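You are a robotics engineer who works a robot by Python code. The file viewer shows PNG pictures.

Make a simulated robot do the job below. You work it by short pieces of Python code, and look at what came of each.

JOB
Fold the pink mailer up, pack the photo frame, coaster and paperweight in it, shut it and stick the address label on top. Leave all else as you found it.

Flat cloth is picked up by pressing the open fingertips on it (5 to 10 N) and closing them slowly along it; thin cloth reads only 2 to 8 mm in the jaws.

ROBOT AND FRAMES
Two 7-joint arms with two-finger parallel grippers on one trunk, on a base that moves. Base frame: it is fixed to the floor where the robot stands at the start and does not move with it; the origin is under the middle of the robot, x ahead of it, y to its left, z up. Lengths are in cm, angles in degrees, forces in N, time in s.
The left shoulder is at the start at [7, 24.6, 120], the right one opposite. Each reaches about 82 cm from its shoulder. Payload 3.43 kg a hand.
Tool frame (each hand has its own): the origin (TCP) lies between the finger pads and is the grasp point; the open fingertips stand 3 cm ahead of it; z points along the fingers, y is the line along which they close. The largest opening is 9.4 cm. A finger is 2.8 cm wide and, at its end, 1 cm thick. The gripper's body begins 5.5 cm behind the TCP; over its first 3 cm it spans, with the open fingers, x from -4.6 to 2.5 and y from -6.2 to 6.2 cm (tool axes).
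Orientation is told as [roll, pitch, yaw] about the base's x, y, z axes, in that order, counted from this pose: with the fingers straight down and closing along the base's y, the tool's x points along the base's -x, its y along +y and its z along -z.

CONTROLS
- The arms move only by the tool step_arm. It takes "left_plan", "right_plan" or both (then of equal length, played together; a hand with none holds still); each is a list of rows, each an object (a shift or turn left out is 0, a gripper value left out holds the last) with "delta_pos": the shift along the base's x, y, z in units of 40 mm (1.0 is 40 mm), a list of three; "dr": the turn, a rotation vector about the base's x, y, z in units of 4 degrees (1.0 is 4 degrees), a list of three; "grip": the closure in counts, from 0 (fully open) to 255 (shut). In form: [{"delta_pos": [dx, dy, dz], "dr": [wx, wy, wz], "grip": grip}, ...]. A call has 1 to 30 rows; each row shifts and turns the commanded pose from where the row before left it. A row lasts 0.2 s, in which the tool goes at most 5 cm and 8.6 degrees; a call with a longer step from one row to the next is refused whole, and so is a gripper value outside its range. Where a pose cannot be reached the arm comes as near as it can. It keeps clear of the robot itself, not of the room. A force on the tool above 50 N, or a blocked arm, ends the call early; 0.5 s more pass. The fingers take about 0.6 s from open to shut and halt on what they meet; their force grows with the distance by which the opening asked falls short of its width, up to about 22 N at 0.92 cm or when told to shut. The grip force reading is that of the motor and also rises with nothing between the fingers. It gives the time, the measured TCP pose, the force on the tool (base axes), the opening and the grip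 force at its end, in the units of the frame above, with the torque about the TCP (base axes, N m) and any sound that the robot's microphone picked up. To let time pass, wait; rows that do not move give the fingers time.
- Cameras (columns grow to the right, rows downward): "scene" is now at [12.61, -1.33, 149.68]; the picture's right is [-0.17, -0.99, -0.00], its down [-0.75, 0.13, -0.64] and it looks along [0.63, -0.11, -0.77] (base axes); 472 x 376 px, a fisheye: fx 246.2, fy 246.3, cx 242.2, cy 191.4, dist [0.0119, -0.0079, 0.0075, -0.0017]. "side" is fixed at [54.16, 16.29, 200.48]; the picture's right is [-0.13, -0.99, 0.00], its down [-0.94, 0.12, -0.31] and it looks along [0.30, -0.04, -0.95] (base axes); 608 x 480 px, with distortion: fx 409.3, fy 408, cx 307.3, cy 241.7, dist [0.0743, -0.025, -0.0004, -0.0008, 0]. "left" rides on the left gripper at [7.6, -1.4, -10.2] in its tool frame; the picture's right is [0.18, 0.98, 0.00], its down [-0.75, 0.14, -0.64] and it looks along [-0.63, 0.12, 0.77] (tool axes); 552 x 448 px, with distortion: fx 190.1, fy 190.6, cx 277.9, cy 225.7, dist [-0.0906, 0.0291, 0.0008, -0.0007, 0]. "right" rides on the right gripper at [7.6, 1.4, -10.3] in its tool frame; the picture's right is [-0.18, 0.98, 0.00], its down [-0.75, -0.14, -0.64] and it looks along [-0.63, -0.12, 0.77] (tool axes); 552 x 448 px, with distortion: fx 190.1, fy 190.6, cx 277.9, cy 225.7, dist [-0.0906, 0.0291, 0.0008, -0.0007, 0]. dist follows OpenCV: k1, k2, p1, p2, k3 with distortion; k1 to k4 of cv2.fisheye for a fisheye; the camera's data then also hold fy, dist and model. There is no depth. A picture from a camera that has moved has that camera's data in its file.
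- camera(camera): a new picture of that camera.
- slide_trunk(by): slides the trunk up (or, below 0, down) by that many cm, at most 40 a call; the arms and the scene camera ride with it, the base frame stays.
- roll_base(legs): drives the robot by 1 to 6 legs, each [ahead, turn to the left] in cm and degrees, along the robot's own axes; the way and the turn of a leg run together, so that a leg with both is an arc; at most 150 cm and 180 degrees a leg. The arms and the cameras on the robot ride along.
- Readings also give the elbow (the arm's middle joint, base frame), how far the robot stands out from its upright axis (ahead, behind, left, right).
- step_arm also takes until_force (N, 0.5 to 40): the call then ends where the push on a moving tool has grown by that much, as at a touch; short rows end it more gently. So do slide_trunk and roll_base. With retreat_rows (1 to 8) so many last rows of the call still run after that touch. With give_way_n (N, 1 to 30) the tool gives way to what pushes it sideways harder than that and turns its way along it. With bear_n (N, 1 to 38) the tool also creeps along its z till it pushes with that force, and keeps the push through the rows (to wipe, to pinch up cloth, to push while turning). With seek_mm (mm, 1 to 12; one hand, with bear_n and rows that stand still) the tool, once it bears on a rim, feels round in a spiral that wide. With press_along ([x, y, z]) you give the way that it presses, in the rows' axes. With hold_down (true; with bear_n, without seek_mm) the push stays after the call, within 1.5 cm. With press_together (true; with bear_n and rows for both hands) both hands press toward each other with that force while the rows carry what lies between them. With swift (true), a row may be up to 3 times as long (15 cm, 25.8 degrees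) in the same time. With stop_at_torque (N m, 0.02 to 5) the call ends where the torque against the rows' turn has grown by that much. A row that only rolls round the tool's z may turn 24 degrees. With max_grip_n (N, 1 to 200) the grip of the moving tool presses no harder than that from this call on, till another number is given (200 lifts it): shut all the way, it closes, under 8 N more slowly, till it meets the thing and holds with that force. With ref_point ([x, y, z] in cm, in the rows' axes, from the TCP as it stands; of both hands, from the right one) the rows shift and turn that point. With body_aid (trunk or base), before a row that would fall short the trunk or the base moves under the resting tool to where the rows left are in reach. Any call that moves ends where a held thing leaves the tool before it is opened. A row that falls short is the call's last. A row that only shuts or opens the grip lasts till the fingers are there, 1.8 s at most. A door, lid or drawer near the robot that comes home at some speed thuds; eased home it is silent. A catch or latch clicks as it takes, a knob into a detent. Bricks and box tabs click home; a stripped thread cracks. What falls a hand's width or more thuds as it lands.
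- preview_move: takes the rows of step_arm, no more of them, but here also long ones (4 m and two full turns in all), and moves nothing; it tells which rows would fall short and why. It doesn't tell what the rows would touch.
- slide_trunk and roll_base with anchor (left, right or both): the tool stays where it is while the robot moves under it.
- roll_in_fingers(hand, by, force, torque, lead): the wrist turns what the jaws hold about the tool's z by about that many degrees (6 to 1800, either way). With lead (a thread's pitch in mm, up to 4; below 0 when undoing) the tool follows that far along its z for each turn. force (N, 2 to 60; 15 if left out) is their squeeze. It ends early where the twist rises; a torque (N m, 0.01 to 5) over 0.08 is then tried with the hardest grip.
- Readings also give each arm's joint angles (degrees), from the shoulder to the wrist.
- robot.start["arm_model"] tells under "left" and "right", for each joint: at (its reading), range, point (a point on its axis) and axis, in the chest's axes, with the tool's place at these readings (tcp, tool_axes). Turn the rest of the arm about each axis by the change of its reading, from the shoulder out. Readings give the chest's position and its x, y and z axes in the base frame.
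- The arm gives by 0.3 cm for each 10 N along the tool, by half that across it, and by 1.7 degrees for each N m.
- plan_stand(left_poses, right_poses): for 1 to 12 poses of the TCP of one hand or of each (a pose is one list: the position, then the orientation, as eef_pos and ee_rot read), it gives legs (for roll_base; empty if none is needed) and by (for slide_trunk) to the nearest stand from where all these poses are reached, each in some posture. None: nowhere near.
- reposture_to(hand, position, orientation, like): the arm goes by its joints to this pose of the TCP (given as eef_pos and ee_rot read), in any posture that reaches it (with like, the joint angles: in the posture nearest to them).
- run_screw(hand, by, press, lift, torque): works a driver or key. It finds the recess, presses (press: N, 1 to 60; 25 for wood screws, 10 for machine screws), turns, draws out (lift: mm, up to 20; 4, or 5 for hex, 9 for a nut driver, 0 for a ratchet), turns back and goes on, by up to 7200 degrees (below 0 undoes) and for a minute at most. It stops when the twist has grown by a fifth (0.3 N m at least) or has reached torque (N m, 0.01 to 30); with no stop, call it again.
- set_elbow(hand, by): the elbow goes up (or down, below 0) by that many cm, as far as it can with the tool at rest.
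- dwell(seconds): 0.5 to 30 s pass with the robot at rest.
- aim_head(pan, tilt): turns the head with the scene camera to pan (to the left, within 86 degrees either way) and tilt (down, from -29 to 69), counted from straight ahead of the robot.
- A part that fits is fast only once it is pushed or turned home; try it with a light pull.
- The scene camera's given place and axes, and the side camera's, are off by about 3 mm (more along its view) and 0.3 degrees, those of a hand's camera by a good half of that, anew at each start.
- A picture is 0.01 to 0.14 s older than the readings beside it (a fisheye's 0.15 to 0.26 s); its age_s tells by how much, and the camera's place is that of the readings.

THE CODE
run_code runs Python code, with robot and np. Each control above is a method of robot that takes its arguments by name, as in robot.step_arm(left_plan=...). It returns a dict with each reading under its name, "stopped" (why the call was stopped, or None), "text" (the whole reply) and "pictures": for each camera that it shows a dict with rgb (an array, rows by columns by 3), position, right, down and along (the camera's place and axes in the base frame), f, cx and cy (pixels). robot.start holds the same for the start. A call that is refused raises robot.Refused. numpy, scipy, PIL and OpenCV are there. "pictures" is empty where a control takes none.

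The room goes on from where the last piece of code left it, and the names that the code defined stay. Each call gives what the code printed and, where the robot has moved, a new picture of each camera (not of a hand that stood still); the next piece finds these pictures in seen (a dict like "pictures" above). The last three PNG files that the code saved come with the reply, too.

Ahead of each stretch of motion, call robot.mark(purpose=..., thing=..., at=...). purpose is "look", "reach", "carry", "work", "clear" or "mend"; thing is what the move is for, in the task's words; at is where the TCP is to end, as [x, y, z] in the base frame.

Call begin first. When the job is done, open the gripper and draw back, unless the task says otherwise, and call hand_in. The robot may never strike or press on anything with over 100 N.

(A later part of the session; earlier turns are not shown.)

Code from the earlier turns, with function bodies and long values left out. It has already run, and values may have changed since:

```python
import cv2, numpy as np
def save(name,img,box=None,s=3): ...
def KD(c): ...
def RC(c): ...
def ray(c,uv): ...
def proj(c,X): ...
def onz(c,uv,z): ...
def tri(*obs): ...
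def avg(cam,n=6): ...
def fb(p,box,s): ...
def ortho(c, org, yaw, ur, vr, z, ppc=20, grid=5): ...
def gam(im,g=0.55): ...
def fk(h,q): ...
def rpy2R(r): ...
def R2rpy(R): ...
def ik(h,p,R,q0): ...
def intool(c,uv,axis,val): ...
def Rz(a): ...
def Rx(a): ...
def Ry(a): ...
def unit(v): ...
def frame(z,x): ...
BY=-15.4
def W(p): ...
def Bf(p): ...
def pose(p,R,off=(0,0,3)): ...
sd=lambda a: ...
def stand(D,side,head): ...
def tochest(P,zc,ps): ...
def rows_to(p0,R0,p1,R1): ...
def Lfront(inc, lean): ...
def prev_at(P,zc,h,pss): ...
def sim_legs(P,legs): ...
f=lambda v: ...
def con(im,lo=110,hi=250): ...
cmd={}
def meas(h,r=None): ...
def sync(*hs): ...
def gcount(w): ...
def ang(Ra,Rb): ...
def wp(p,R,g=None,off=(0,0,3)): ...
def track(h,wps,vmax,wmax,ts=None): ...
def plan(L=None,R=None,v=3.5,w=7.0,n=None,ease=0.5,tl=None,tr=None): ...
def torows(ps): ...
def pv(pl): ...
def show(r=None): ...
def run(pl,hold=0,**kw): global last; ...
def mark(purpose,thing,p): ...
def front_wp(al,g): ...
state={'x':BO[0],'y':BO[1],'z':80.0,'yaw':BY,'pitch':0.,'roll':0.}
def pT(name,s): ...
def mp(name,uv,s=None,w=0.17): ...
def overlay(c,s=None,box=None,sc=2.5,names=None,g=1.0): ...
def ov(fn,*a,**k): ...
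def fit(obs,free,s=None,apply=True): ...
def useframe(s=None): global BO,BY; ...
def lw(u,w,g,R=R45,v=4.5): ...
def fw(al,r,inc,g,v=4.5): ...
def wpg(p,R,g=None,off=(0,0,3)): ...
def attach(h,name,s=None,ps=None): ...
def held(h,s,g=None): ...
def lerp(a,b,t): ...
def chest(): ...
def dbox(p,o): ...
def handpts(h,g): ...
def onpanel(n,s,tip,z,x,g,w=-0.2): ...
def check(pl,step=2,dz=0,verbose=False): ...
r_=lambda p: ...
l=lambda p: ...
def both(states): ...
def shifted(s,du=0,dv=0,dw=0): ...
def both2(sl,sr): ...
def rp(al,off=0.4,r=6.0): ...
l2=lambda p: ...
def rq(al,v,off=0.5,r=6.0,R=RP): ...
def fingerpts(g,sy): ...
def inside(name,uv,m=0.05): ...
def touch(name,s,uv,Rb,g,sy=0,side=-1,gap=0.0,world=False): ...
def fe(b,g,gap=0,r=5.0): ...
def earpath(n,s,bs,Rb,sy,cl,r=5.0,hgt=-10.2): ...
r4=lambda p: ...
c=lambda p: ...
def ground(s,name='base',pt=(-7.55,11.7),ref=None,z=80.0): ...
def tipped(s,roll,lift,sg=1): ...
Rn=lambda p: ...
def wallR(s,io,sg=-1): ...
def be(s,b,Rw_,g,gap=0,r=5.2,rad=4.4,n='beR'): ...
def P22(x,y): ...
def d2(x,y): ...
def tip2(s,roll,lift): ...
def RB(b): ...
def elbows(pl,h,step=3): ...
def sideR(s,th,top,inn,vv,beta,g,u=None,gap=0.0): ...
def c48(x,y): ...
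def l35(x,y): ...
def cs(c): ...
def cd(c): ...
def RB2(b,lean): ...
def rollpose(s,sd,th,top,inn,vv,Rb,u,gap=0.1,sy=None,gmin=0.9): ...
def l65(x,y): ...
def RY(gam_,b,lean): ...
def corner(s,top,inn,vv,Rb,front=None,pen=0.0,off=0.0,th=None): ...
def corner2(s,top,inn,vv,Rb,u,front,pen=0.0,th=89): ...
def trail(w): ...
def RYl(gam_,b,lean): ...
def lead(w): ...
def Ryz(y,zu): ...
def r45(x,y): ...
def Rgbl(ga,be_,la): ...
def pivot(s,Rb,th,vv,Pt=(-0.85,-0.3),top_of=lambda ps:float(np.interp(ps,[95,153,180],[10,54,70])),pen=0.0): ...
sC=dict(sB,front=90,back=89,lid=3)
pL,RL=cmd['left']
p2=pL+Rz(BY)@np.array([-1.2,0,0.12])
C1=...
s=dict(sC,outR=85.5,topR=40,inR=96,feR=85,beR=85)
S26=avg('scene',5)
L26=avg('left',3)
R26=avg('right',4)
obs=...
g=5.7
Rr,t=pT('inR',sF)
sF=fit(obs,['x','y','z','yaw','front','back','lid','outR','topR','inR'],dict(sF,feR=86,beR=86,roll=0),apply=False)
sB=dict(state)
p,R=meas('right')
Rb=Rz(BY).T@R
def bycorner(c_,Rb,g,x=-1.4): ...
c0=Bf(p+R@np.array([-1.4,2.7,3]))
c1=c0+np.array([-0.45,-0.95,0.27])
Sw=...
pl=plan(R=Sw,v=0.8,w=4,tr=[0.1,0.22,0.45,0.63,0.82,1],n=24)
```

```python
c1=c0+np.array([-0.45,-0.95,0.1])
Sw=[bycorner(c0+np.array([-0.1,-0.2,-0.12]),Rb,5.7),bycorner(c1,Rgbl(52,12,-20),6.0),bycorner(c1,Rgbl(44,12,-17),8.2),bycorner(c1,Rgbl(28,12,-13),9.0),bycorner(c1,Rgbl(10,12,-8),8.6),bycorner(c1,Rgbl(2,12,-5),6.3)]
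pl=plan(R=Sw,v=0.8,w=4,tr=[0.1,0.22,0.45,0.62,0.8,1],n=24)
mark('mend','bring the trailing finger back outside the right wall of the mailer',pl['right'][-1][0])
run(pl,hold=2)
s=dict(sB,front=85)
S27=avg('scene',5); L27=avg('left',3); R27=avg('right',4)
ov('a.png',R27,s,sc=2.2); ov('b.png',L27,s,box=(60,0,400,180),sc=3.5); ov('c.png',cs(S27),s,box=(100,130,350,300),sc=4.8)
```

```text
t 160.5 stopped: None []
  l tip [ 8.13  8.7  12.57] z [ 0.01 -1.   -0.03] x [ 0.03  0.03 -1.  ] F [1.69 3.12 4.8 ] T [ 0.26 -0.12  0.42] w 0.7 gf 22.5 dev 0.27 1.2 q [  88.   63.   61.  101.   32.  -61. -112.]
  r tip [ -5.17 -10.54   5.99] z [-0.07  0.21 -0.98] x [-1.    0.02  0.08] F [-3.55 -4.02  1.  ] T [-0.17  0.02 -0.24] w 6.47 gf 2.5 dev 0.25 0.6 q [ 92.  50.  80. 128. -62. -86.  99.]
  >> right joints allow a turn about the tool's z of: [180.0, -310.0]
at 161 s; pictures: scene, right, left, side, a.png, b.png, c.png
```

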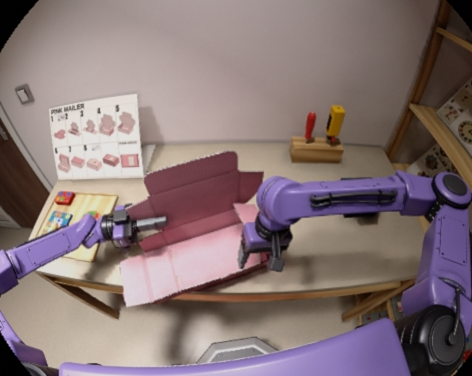

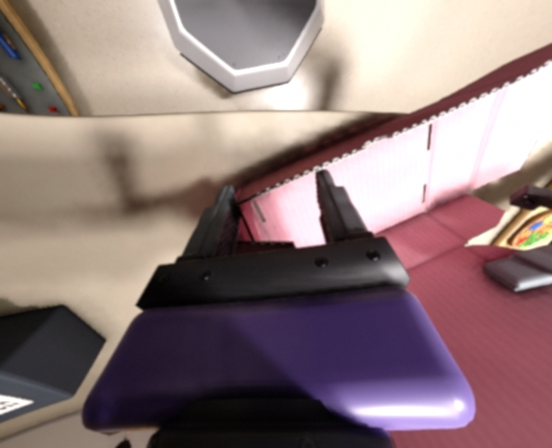

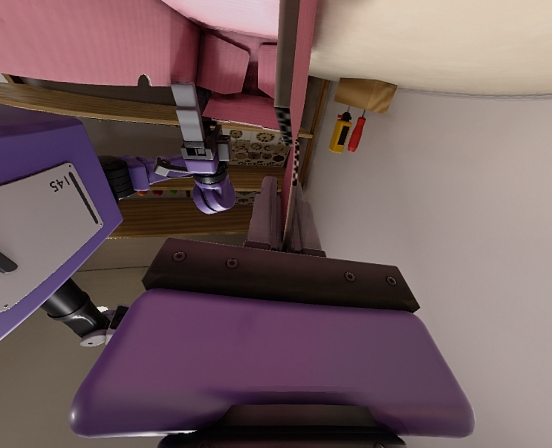

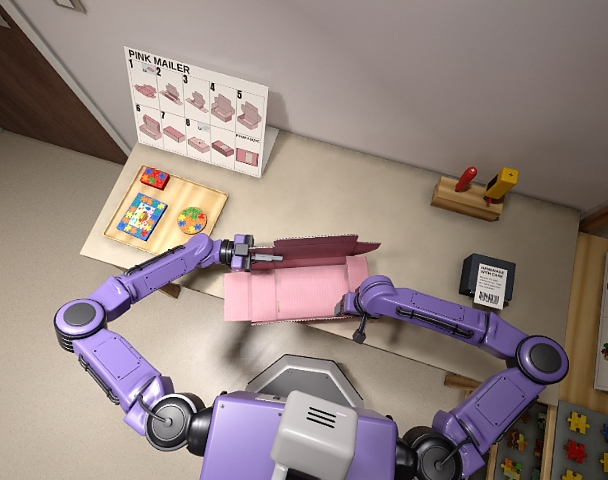

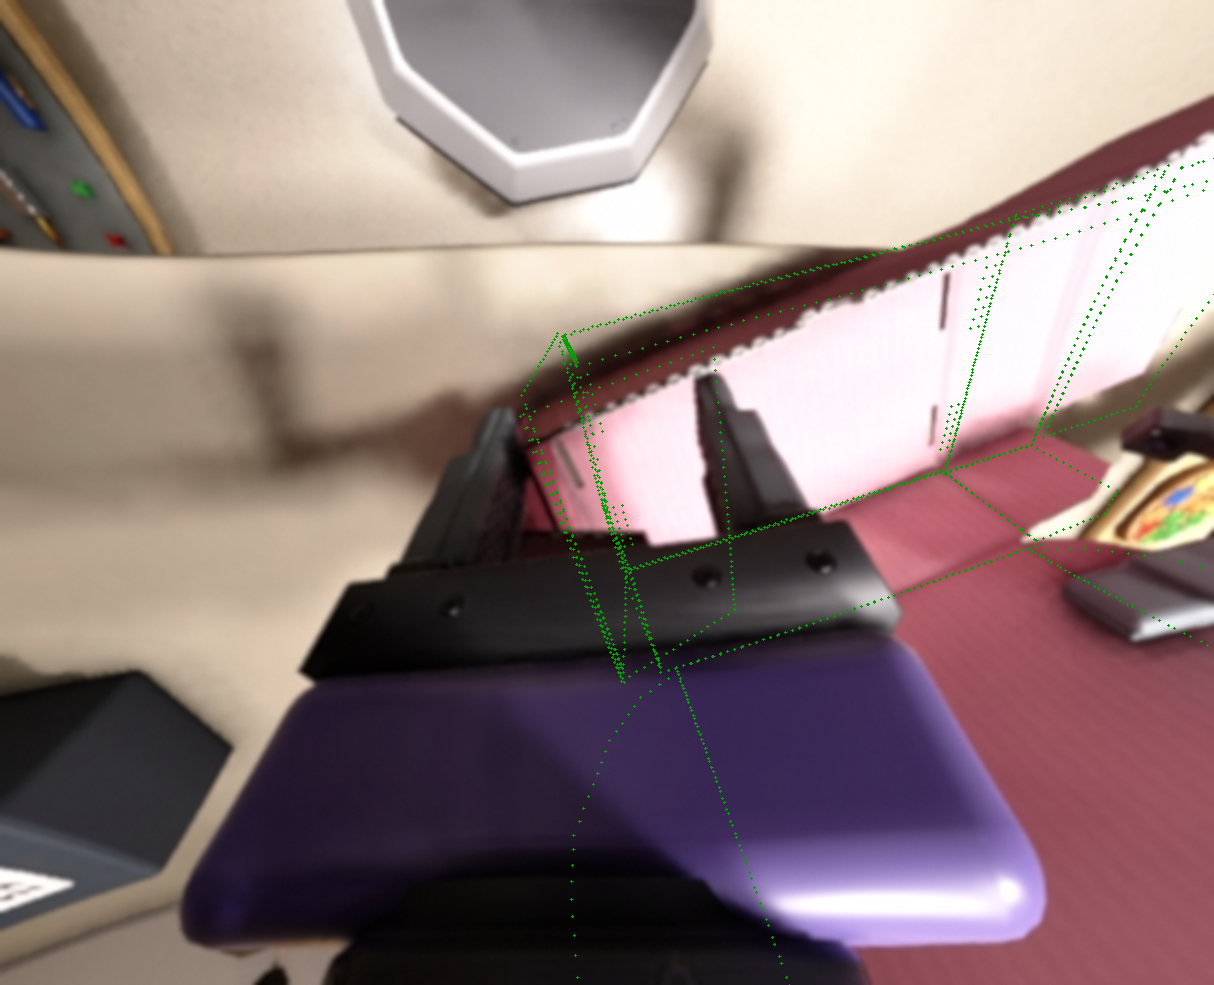

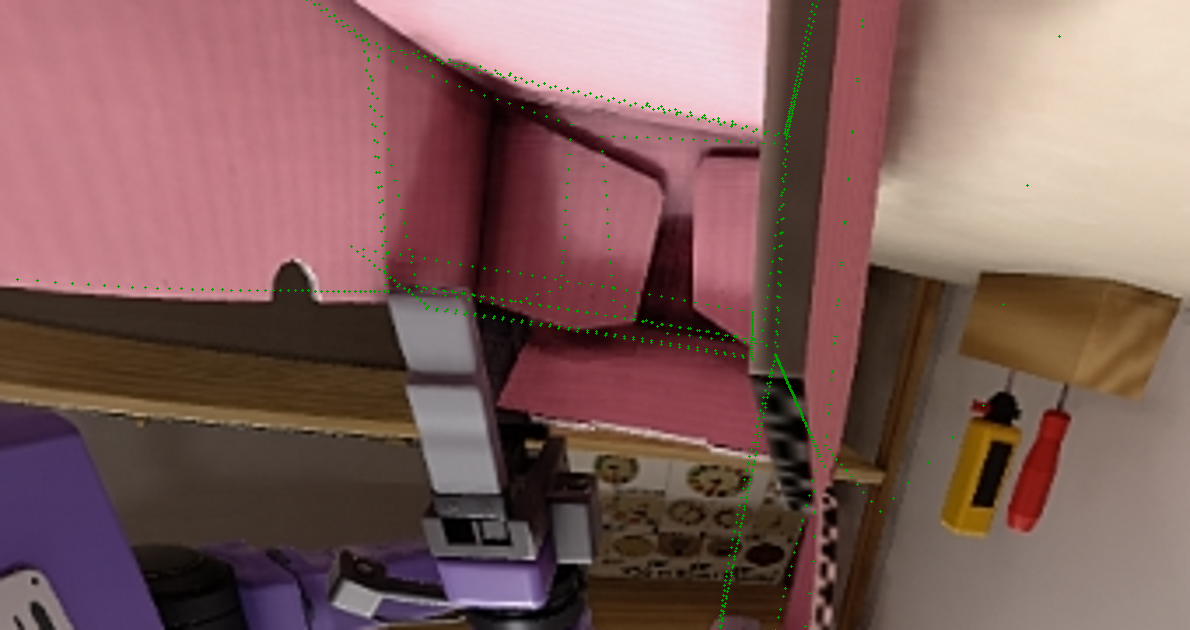

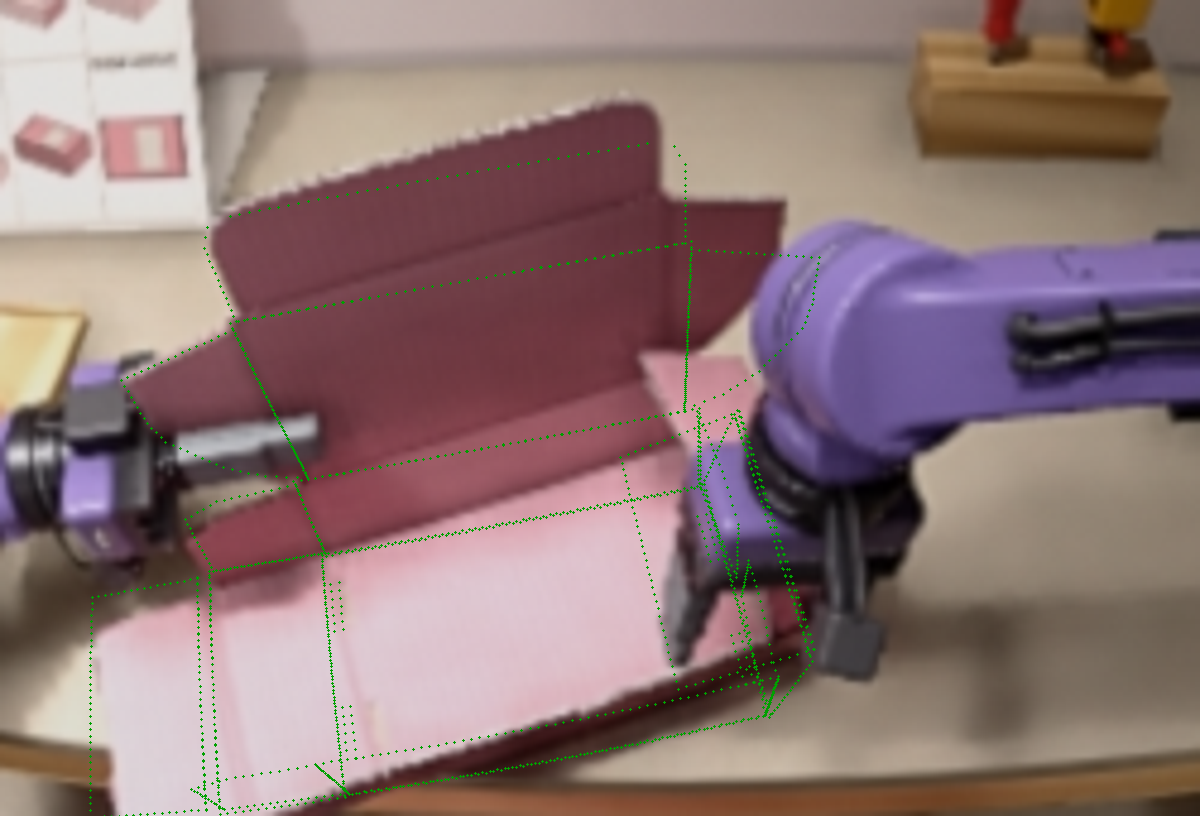

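```python
D27=avg('side',6)
obs=[(L27,'feR',(-7.85,-18.5),l35(664,186)),(L27,'feR',(-13.1,-18.5),l35(637,321)),(L27,'beR',(7.85,-18.5),l35(697,156)),(L27,'beR',(13.1,-18.5),l35(694,308)),(L27,'inR',(-7.05,-26.7),l35(500,410)),(L27,'inR',(-7.3,-19.65),l35(526,342)),(L27,'inR',(5.5,-27),l35(750,455)),(L27,'front',(-14.75,0),l35(296,302)),(L27,'base',(-7.55,-11.6),l35(503,95)),(L27,'beL',(13.1,18.5),l35(775,378)),
(R27,'base',(5.5,10.9),P22(932,444)),(R27,'base',(2.4,10.9),P22(935,405)),(R27,'base',(-2.4,10.9),P22(943,329)),(R27,'base',(-5.5,10.9),P22(947,274)),(R27,'base',(-5.5,-10.9),P22(557,438)),(R27,'base',(-2.4,-10.9),P22(581,487)),(R27,'inR',(-7.05,-26.7),P22(647,534)),(R27,'front',(-14.75,0),P22(830,308)),
(cs(S27),'inL',(7.05,26.7),c48(95,636)),(cs(S27),'base',(7.55,11.6),c48(330,553)),(cs(S27),'inR',(7.05,-26.7),c48(640,353)),(cs(S27),'lid',(29.75,10.6),c48(238,317)),(cs(S27),'lid',(29.75,-10.6),c48(665,192)),(cs(S27),'front',(-14.75,0),c48(575,718))]
sF=fit(obs,['x','y','z','roll','yaw','front','feR','beR','back','lid','outR','topR','inR'],dict(s,yaw=-5,x=77,outR=60,topR=5,inR=70),apply=False)
ov('a.png',R27,sF,sc=2.2,g=0.7); ov('b.png',L27,sF,box=(60,0,400,180),sc=3.5); ov('c.png',cd(D27),sF,box=(200,210,420,350),sc=5.4)
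state.update(sF); state.update(z=80.15,roll=0); useframe(); sB=dict(state); show()
p,R=meas('right'); g=6.47; print(trail((p,R,g)),lead((p,R,g)))
for n,v in (('outR',-18.85),('topR',-19.65),('inR',-26.7)): print(n,Bf(mp(n,(0,v),sF,0.09)).round(2))
```

```text
{'x': np.float64(76.64), 'y': np.float64(9.53), 'z': np.float64(80.28), 'roll': np.float64(0.1), 'yaw': np.float64(-3.21), 'front': np.float64(76.96), 'feR': np.float64(73.97), 'beR': np.float64(121.73), 'back': np.float64(78.95), 'lid': np.float64(15.1), 'outR': np.float64(69.71), 'topR': np.float64(0.08), 'inR': np.float64(80.15)} res [2.  3.4 1.6 6.8 5.2 8.8 2.3 4.4 4.8 0.8 2.2 1.5 1.9 0.4 3.5 2.  0.8 2.9 1.5 1.2 1.4 0.8 3.4 7. ]
t 160.5 stopped: None []
  l tip [ 8.22  9.17 12.57] z [-0.14 -0.99 -0.03] x [ 0.03  0.03 -1.  ] F [2.15 2.82 4.8 ] T [ 0.24 -0.16  0.42] w 0.7 gf 22.5 dev 0.27 1.2 q [  88.   63.   61.  101.   32.  -61. -112.]
  r tip [-7.83 -7.84  5.99] z [-0.04  0.21 -0.98] x [-0.98  0.17  0.08] F [-4.11 -3.44  1.  ] T [-0.16  0.04 -0.24] w 6.47 gf 2.5 dev 0.25 0.6 q [ 92.  50.  80. 128. -62. -86.  99.]
  >> right joints allow a turn about the tool's z of: [180.0, -310.0]
[[-9.8, -10.6, 5.5], [-7.0, -11.0, 5.3]] [[-8.6, -4.6, 6.7], [-5.9, -5.1, 6.5]]
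outR [[  0.   -14.19   7.05]]
topR [[  0.   -14.47   7.8 ]]
inR [[ 0.   -8.37 11.34]]
at 161 s; pictures: a.png, b.png, c.png
```

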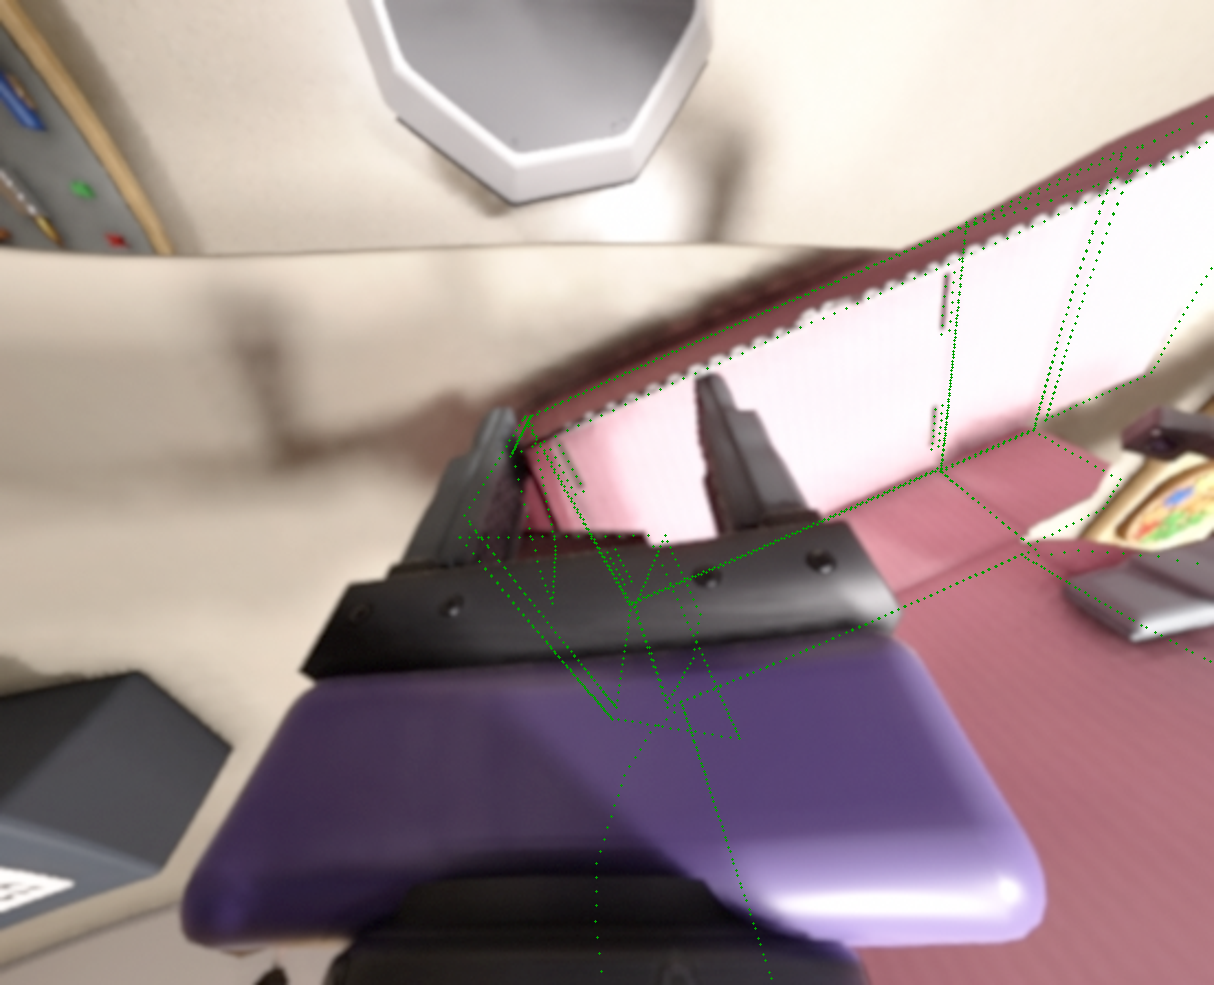

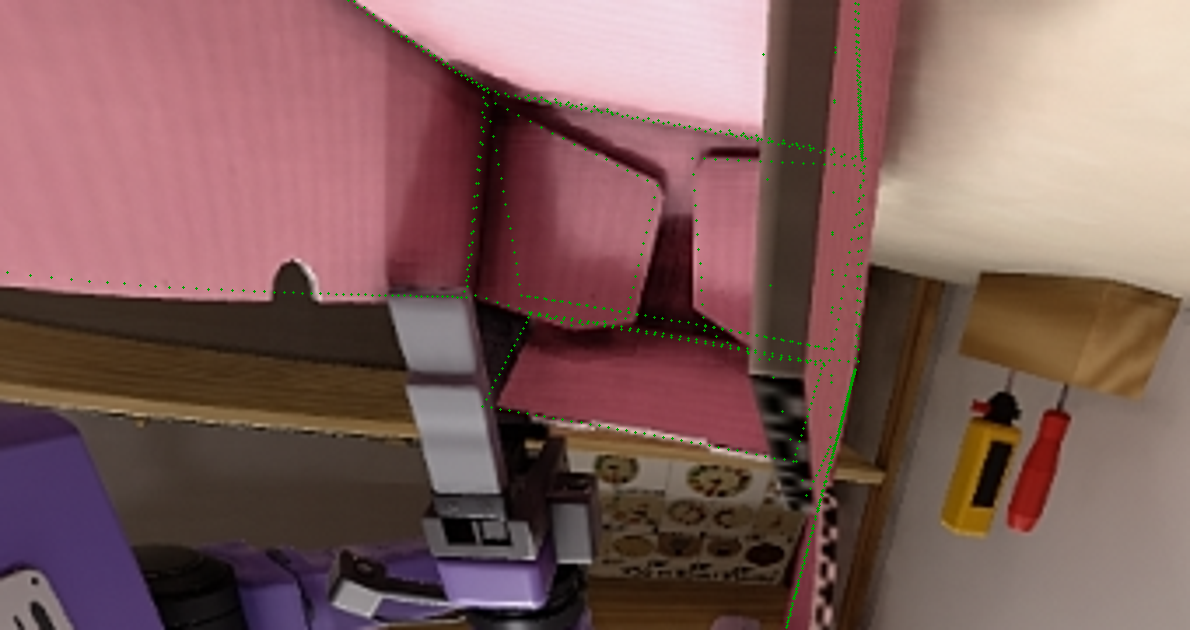

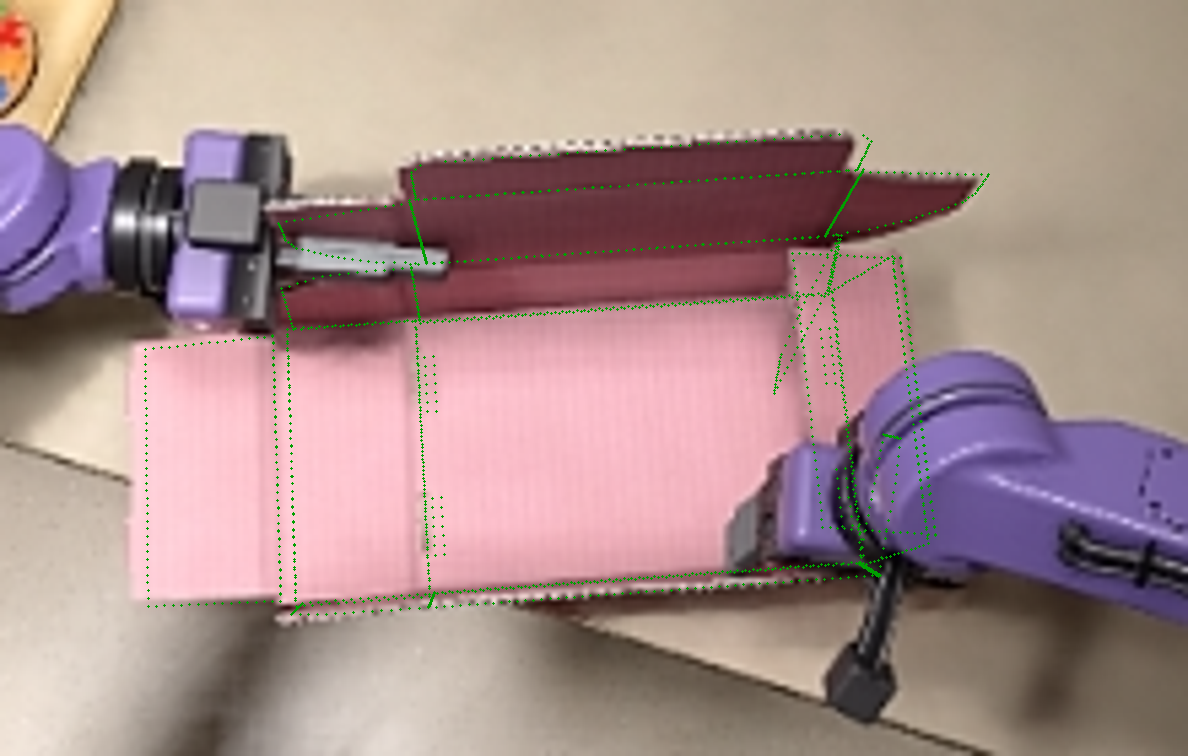

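```python
p,R=cmd['right']; Rb=Rz(BY).T@R; c0=Bf(p+R@np.array([-1.4,6.3/2-0.15,3])); print(c0)
sN=dict(sB,x=81.5,y=10.0,yaw=-12.5); 
def Wn(pb,s): return np.array([s['x'],s['y'],80])+Rz(s['yaw'])@np.array(pb,float)
def wps(s,pb,Rb,g): Rw_=Rz(s['yaw'])@Rb; return (Wn(pb,s)-3*Rw_[:,2],Rw_,g)
Rw=[bycorner(c0+np.array([0,0,0.4]),Rz(-3)@Rb,7.6),bycorner(c0+np.array([-0.6,0,1.9]),Rz(-3)@Rb,7.8),bycorner(c0+np.array([-3.2,0.8,3.6]),Rgbl(10,6,-5),8.0),wps(sN,(-14.0,1.0,9.5),Rgbl(0,0,-3),8.0),wps(sN,(-12.5,5.0,8.5),Rgbl(0,0,-3),8.0)]
pL,RL=cmd['left']; d=Wn((8.4,10.6,0),sN)-Wn((8.4,10.6,0),sB); Rr=Rz(-11)
R1=Rr@Rx(-2.0)@Rr.T@RL; up=np.array([0,0,0.3])
Lw=[(pL,RL,None),(pL+up+d*0.1,R1,None),(pL+up+d,R1,None)]
pl=plan(L=Lw,R=Rw,v=1.8,w=4,tl=[0.35,0.5,1],tr=[0.12,0.25,0.45,0.8,1],n=17); check(pl)
if pv(pl):
    mark('mend','draw the mailer back from the table edge and reach for its front wall',pl['right'][-1][0])
    run(pl,hold=2)
    s=dict(sN,beR=85,feR=85)
    S28=avg('scene',5); L28=avg('left',3); R28=avg('right',4)
    ov('a.png',R28,s,sc=2.2); ov('b.png',L28,s,box=(60,0,400,180),sc=3.5); ov('c.png',cs(S28),s,box=(100,130,350,300),sc=4.8)
```

```text
[-6.14 -5.31  6.44]
left ikerr 0.0 q [  85.   52.   65.   82.   39.  -72. -105.] q4 82.0 100.0 {'table': 2.4, 'tray': 5.4, 'coaster': 5.3}
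right ikerr 0.0 q [101.   9.  79. 107. -51. -94. 121.] q4 107.0 134.0 {'table': 5.0}
preview(23 rows): every row is in reach
t 165.7 stopped: None []
  l tip [14.55  8.45 12.94] z [-0.16 -0.99 -0.  ] x [ 0.02 -0.   -1.  ] F [-0.7   0.06  0.5 ] T [0.14 0.09 0.  ] w 0.66 gf 21.4 dev 0.28 0.2 q [  86.   53.   64.   83.   38.  -71. -105.]
  r tip [-6.57  7.91  8.53] z [-0.05  0.01 -1.  ] x [-0.99  0.16  0.05] F [-0.8   0.06 -0.8 ] T [-0.02 -0.    0.04] w 8.0 gf 0.1 dev 0.26 0.1 q [100.   9.  80. 107. -51. -94. 122.]
  >> left joints allow a turn about the tool's z of: [100.0, -290.0]
  >> right joints allow a turn about the tool's z of: [90.0, -330.0]
at 166 s; pictures: scene, right, left, side, a.png, b.png, c.png
```

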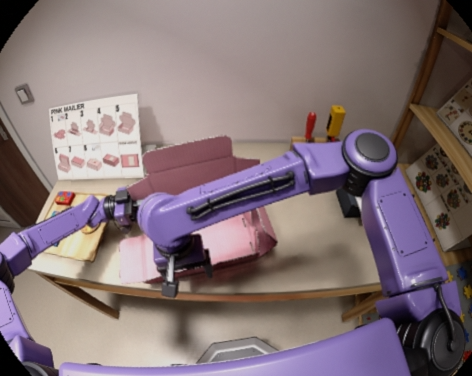

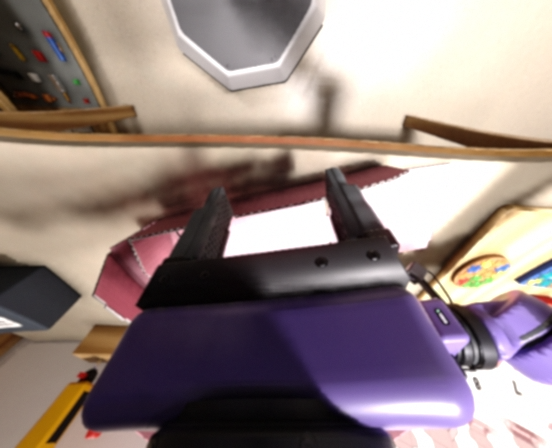

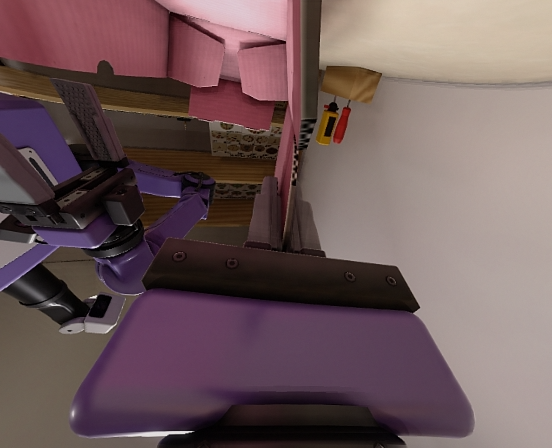

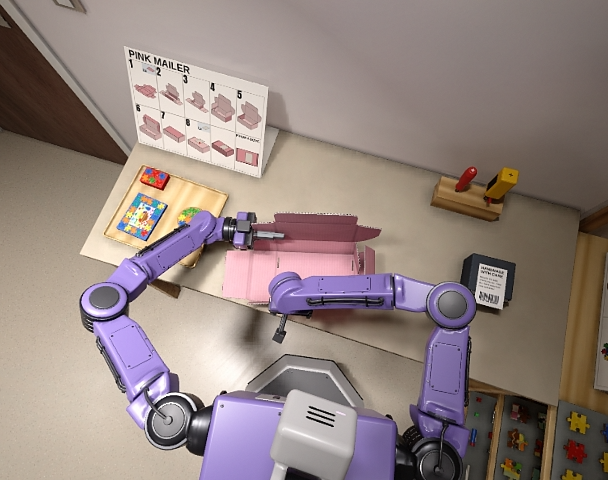

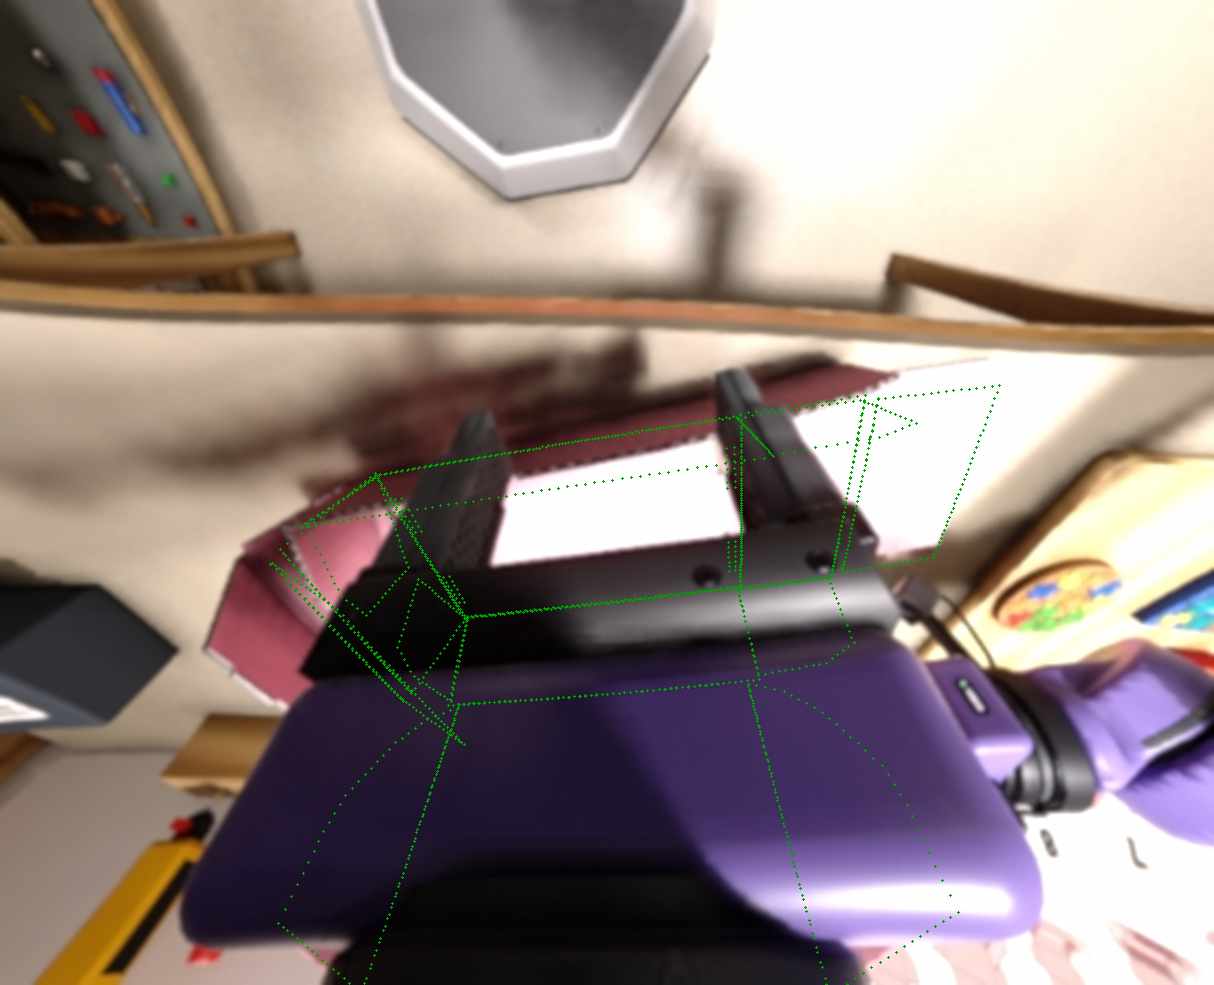

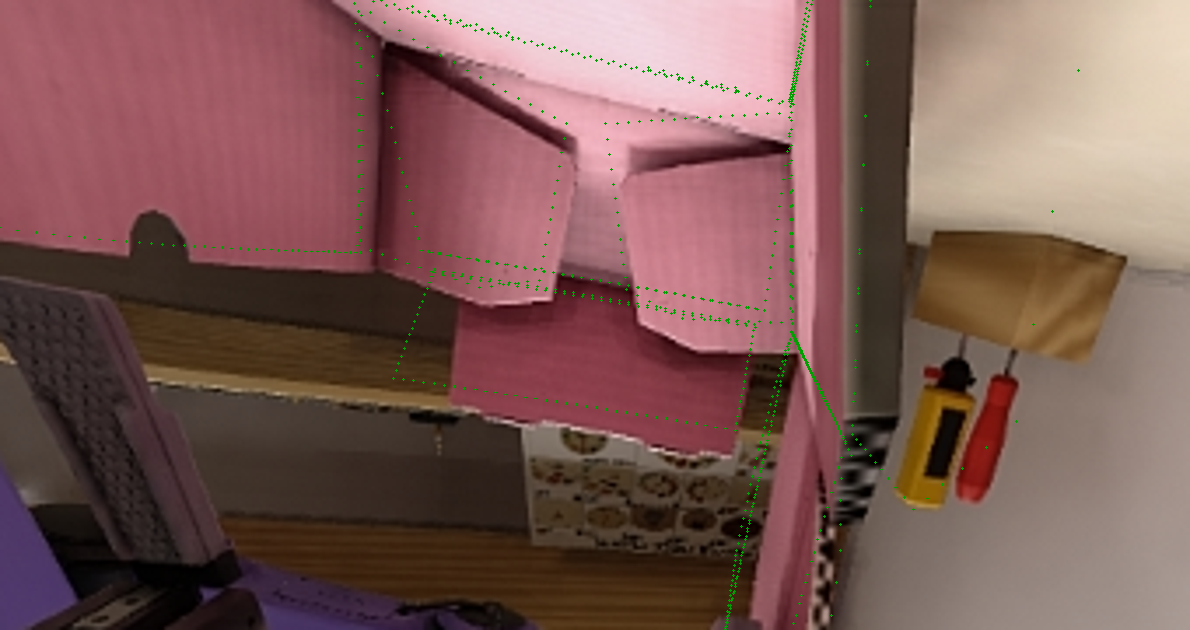

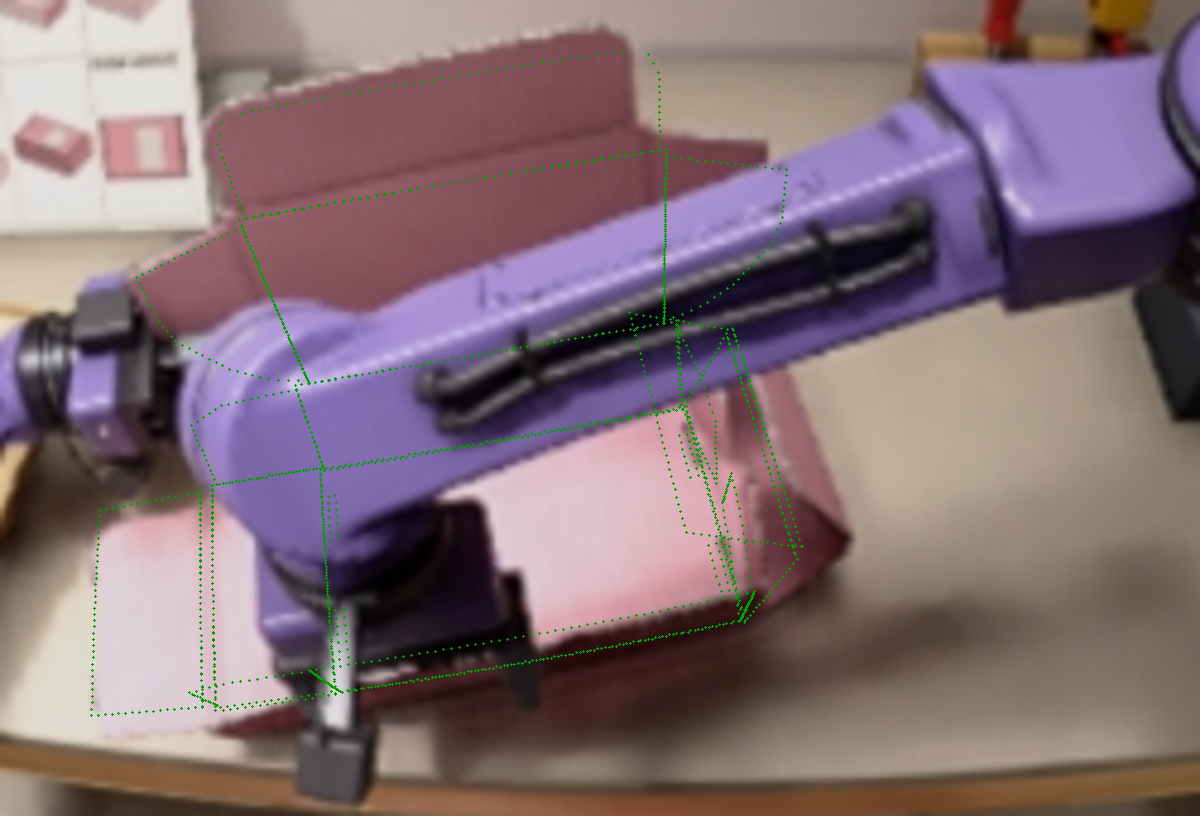

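```python
obs=[(L28,'feR',(-7.85,-18.5),l35(577,155)),(L28,'feR',(-13.1,-18.5),l35(553,299)),(L28,'front',(-14.75,-11.45),l35(377,270)),(L28,'beR',(7.85,-18.5),l35(622,177)),(L28,'beR',(13.1,-18.5),l35(638,322)),(L28,'beR',(14.55,-11.45),l35(795,353)),(L28,'inR',(-7.05,-26.7),l35(449,404)),(L28,'inR',(7.05,-26.7),l35(735,455)),(L28,'front',(-14.75,0),l35(159,260)),(L28,'base',(-7.55,-11.6),l35(383,38)),(L28,'base',(7.55,-11.6),l35(790,143)),(L28,'beL',(13.1,18.5),l35(870,418)),
(R28,'inR',(-7.05,-26.7),P22(205,650)),(R28,'topR',(-7.4,-19.25),P22(245,548)),(R28,'feL',(-7.85,18.5),P22(830,357)),(R28,'feL',(-13.1,18.5),P22(898,374)),(R28,'inL',(-7.05,26.7),P22(988,358)),(R28,'front',(-14.75,-11.45),P22(285,528)),
(cs(S28),'inL',(7.05,26.7),c48(98,530)),(cs(S28),'inL',(-7.05,26.7),c48(100,738)),(cs(S28),'topR',(-7.4,-19.25),c48(850,541)),(cs(S28),'inR',(-7.05,-26.7),c48(812,500)),(cs(S28),'base',(-7.55,-11.7),c48(757,610)),(cs(S28),'lid',(29.75,10.6),c48(236,212)),(cs(S28),'lid',(29.75,-10.6),c48(643,128))]
sF=fit(obs,['x','y','z','roll','yaw','front','back','lid','outR','inR'],dict(sN,yaw=-9,roll=-2,z=80.7,outR=40,topR=5,inR=70,feR=80,beR=82),apply=False)
ov('a.png',R28,sF,sc=2.2,g=0.7); ov('b.png',L28,sF,box=(60,0,400,180),sc=3.5); ov('c.png',cs(S28),sF,box=(100,130,350,300),sc=4.8)
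sF28=dict(sF)
```

```text
{'x': np.float64(80.95), 'y': np.float64(9.54), 'z': np.float64(80.65), 'roll': np.float64(-0.78), 'yaw': np.float64(-9.82), 'front': np.float64(75.54), 'back': np.float64(73.12), 'lid': np.float64(18.78), 'outR': np.float64(47.18), 'inR': np.float64(67.53)} res [ 1.   2.5  1.7  1.4  2.8  5.4  2.   2.6  0.4  0.9  3.6  1.3  2.6  5.2 14.3 11.7  3.3  4.8  0.7  1.   1.1  3.   0.7  0.2  3. ]
at 166 s; pictures: a.png, b.png, c.png
```

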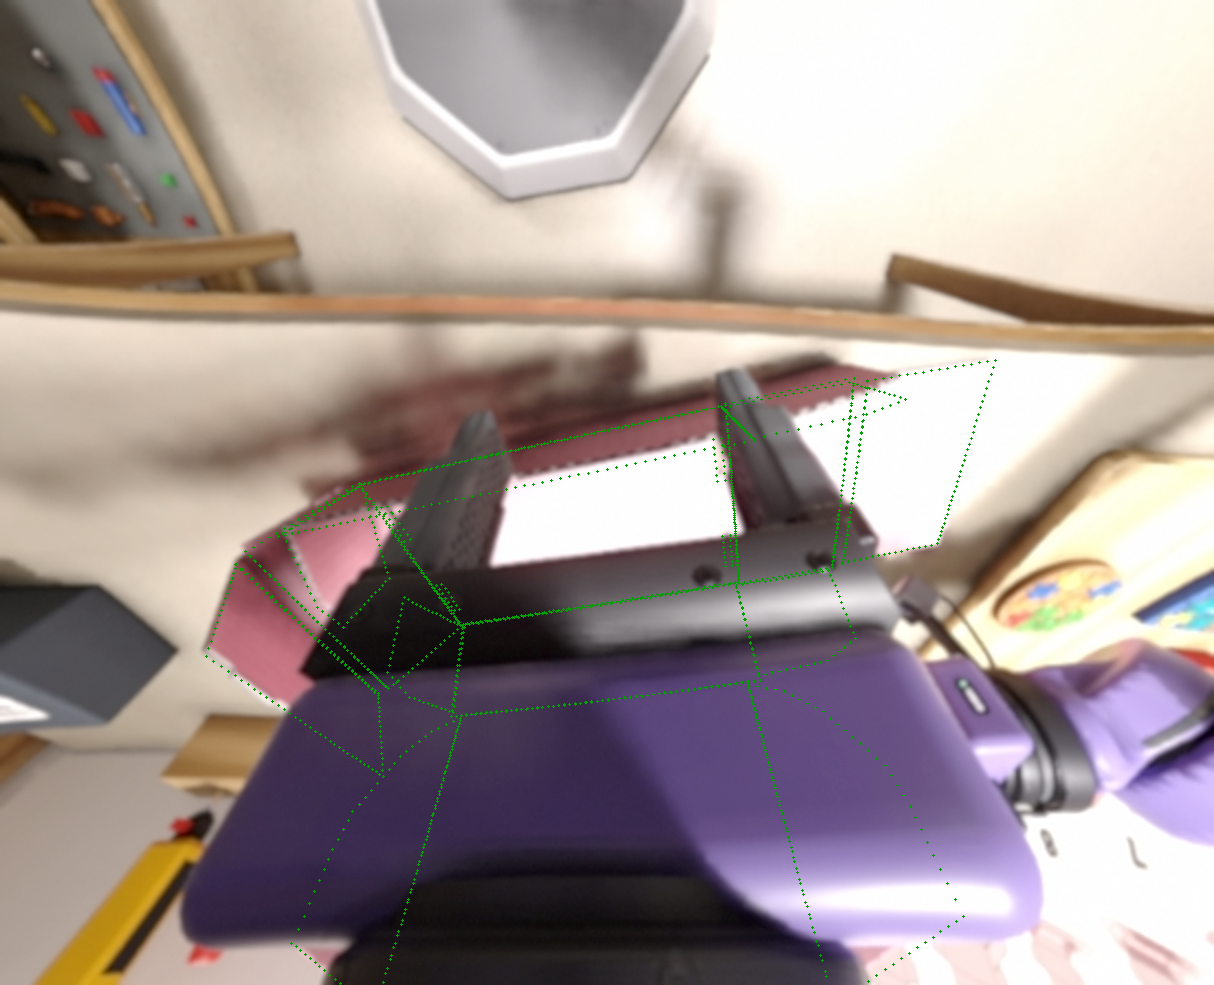

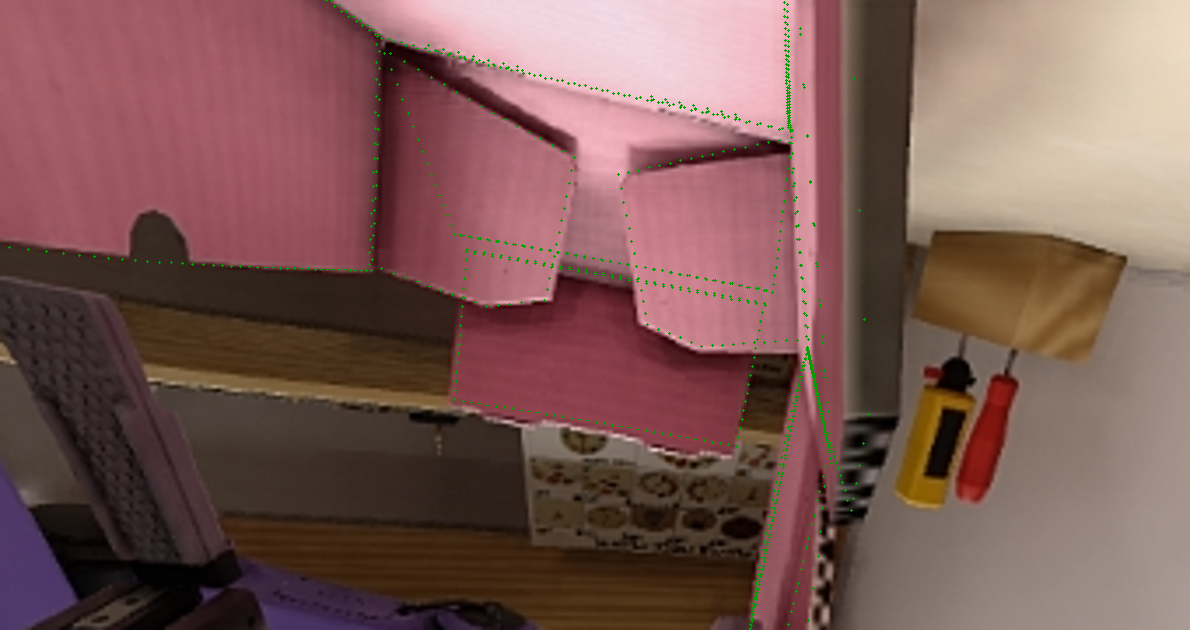

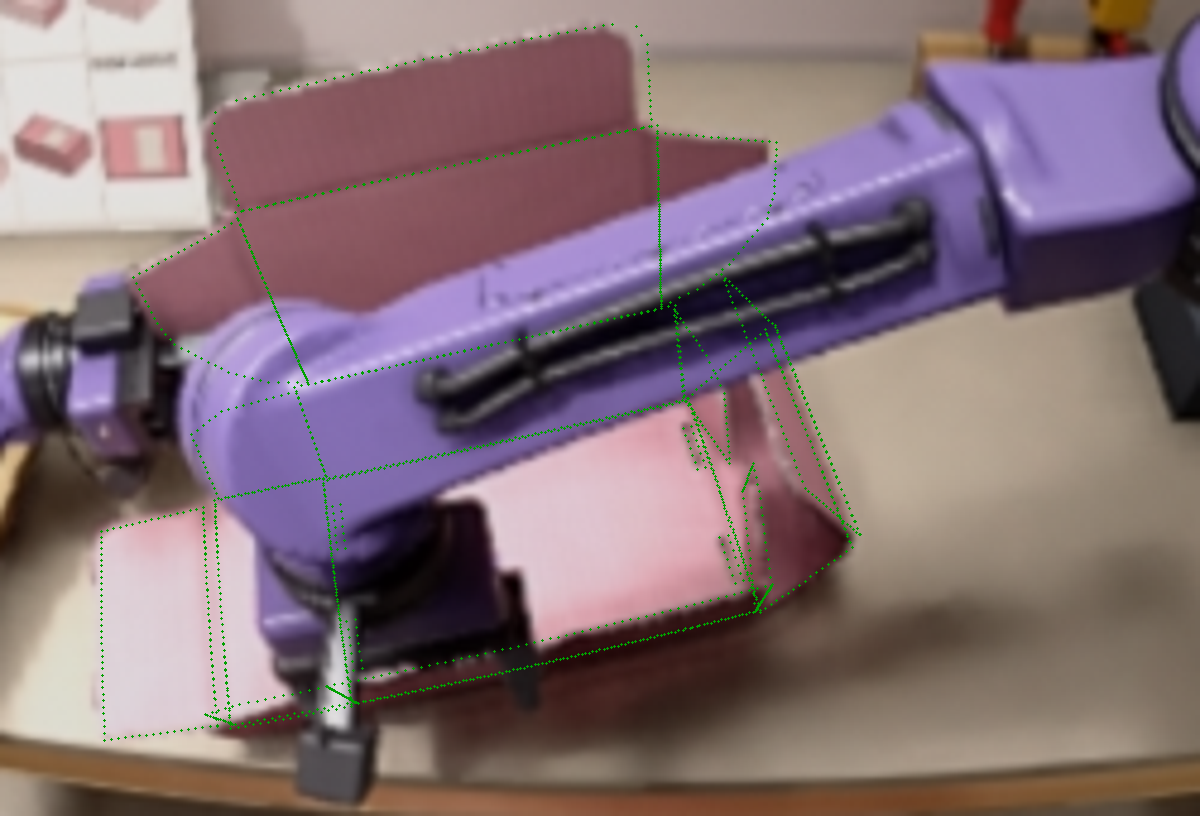

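```python
state.update(sF28); state.update(x=80.95,y=9.65,z=80.15,roll=0,topR=5,feL=-10); useframe(); sB=dict(state)
def bytrail(T,Rb,g,x=-1.4):
    Rw_=Rz(BY)@Rb; return (W(T)-Rw_@np.array([x,-g/2+0.15,3]),Rw_,g)
RV=Rgbl(-63,0,0)
Rw=[wp((-14.5,-6,9.5),Rgbl(-22,0,-2),9.0),wp((-11.5,-17.5,8.5),Rgbl(-50,0,0),9.3),bytrail((-3.6,-19.6,5.5),RV,9.3),bytrail((-2.6,-18.6,3.3),RV,9.3)]
for w in Rw: print(trail(w),lead(w))
pL,RL=cmd['left']; Rr=Rz(-11); Lw=[(pL+np.array([0,0,-0.35]),Rr@Rx(2.0)@Rr.T@RL,None)]*2
pl=plan(L=Lw,R=Rw,v=2.5,w=6,tl=[0.4,1]); check(pl,verbose=True)
if pv(pl):
    mark('reach','front right corner of the mailer',pl['right'][-1][0])
    run(pl,hold=2)
    S29=avg('scene',5); L29=avg('left',3); R29=avg('right',4)
    ov('a.png',R29,sB,sc=2.2); ov('b.png',L29,sB,box=(60,0,400,180),sc=3.5); ov('c.png',cs(S29),sB,box=(100,130,350,300),sc=4.8)
```

```text
[[-14.2, -10.6, 9.5], [-11.6, -9.5, 9.5]] [[-17.4, -2.5, 9.5], [-14.8, -1.4, 9.5]]
[[-9.0, -21.5, 8.5], [-7.2, -19.3, 8.5]] [[-15.8, -15.7, 8.5], [-14.0, -13.5, 8.5]]
[[-4.9, -22.1, 5.5], [-3.6, -19.6, 5.5]] [[-12.9, -18.0, 5.5], [-11.6, -15.5, 5.5]]
[[-3.9, -21.1, 3.3], [-2.6, -18.6, 3.3]] [[-11.9, -17.0, 3.3], [-10.6, -14.5, 3.3]]
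    [  85.   52.   65.   82.   39.  -72. -105.] 0.0 tab 2.4
    [  85.   52.   64.   82.   38.  -71. -105.] 0.0 tab 2.4
    [  86.   52.   64.   82.   38.  -71. -105.] 0.0 tab 2.3
    [  86.   52.   64.   83.   37.  -70. -105.] 0.0 tab 2.4
    [  86.   52.   64.   83.   37.  -70. -105.] 0.0 tab 2.4
    [  86.   52.   64.   83.   37.  -70. -105.] 0.0 tab 2.4
    [  86.   52.   64.   83.   37.  -70. -105.] 0.0 tab 2.4
    [  86.   52.   64.   83.   37.  -70. -105.] 0.0 tab 2.4
    [  86.   52.   64.   83.   37.  -70. -105.] 0.0 tab 2.4
left ikerr 0.0 q [  86.   52.   64.   83.   37.  -70. -105.] q4 82.0 83.0 {'table': 2.3, 'tray': 5.4, 'coaster': 5.3}
    [100.  10.  80. 108. -52. -94. 122.] 0.0 tab 8.4
    [100.  16.  80. 115. -52. -95. 117.] 0.0 tab 8.9
    [100.  25.  81. 124. -53. -98. 109.] 0.0 tab 9.3
    [  98.   37.   82.  130.  -54. -101.   94.] 0.0 tab 9.4
    [  95.   51.   83.  134.  -56. -105.   72.] 0.0 tab 9.1
    [  92.   60.   85.  134.  -58. -105.   51.] 0.0 tab 8.5
    [  87.   59.   86.  127.  -63. -103.   34.] 0.0 tab 5.9
    [  84.   55.   85.  123.  -68. -100.   31.] 0.0 tab 3.3
    [  84.   55.   85.  123.  -68. -100.   31.] 0.0 tab 3.3
right ikerr 0.0 q [  84.   55.   85.  123.  -68. -100.   31.] q4 108.0 134.0 {'table': 3.3}
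preview(14 rows): every row is in reach
t 169.7 stopped: None []
  l tip [ 9.21  9.23 12.56] z [-0.04 -1.   -0.03] x [ 0.02  0.03 -1.  ] F [ 0.4  -1.15  1.4 ] T [-0.05  0.07  0.04] w 0.66 gf 22.4 dev 0.34 0.7 q [  86.   53.   64.   84.   37.  -70. -105.]
  r tip [ -7.09 -17.7    3.5 ] z [-0. -0. -1.] x [-0.45 -0.89  0.  ] F [ 1.26  0.32 -0.5 ] T [0.02 0.02 0.01] w 9.1 gf 0.1 dev 0.28 0.4 q [  83.   55.   86.  123.  -68. -101.   32.]
  >> left joints allow a turn about the tool's z of: [100.0, -290.0]
  >> right joints allow a turn about the tool's z of: [140.0, -210.0]
at 170 s; pictures: scene, right, left, side, a.png, b.png, c.png
```

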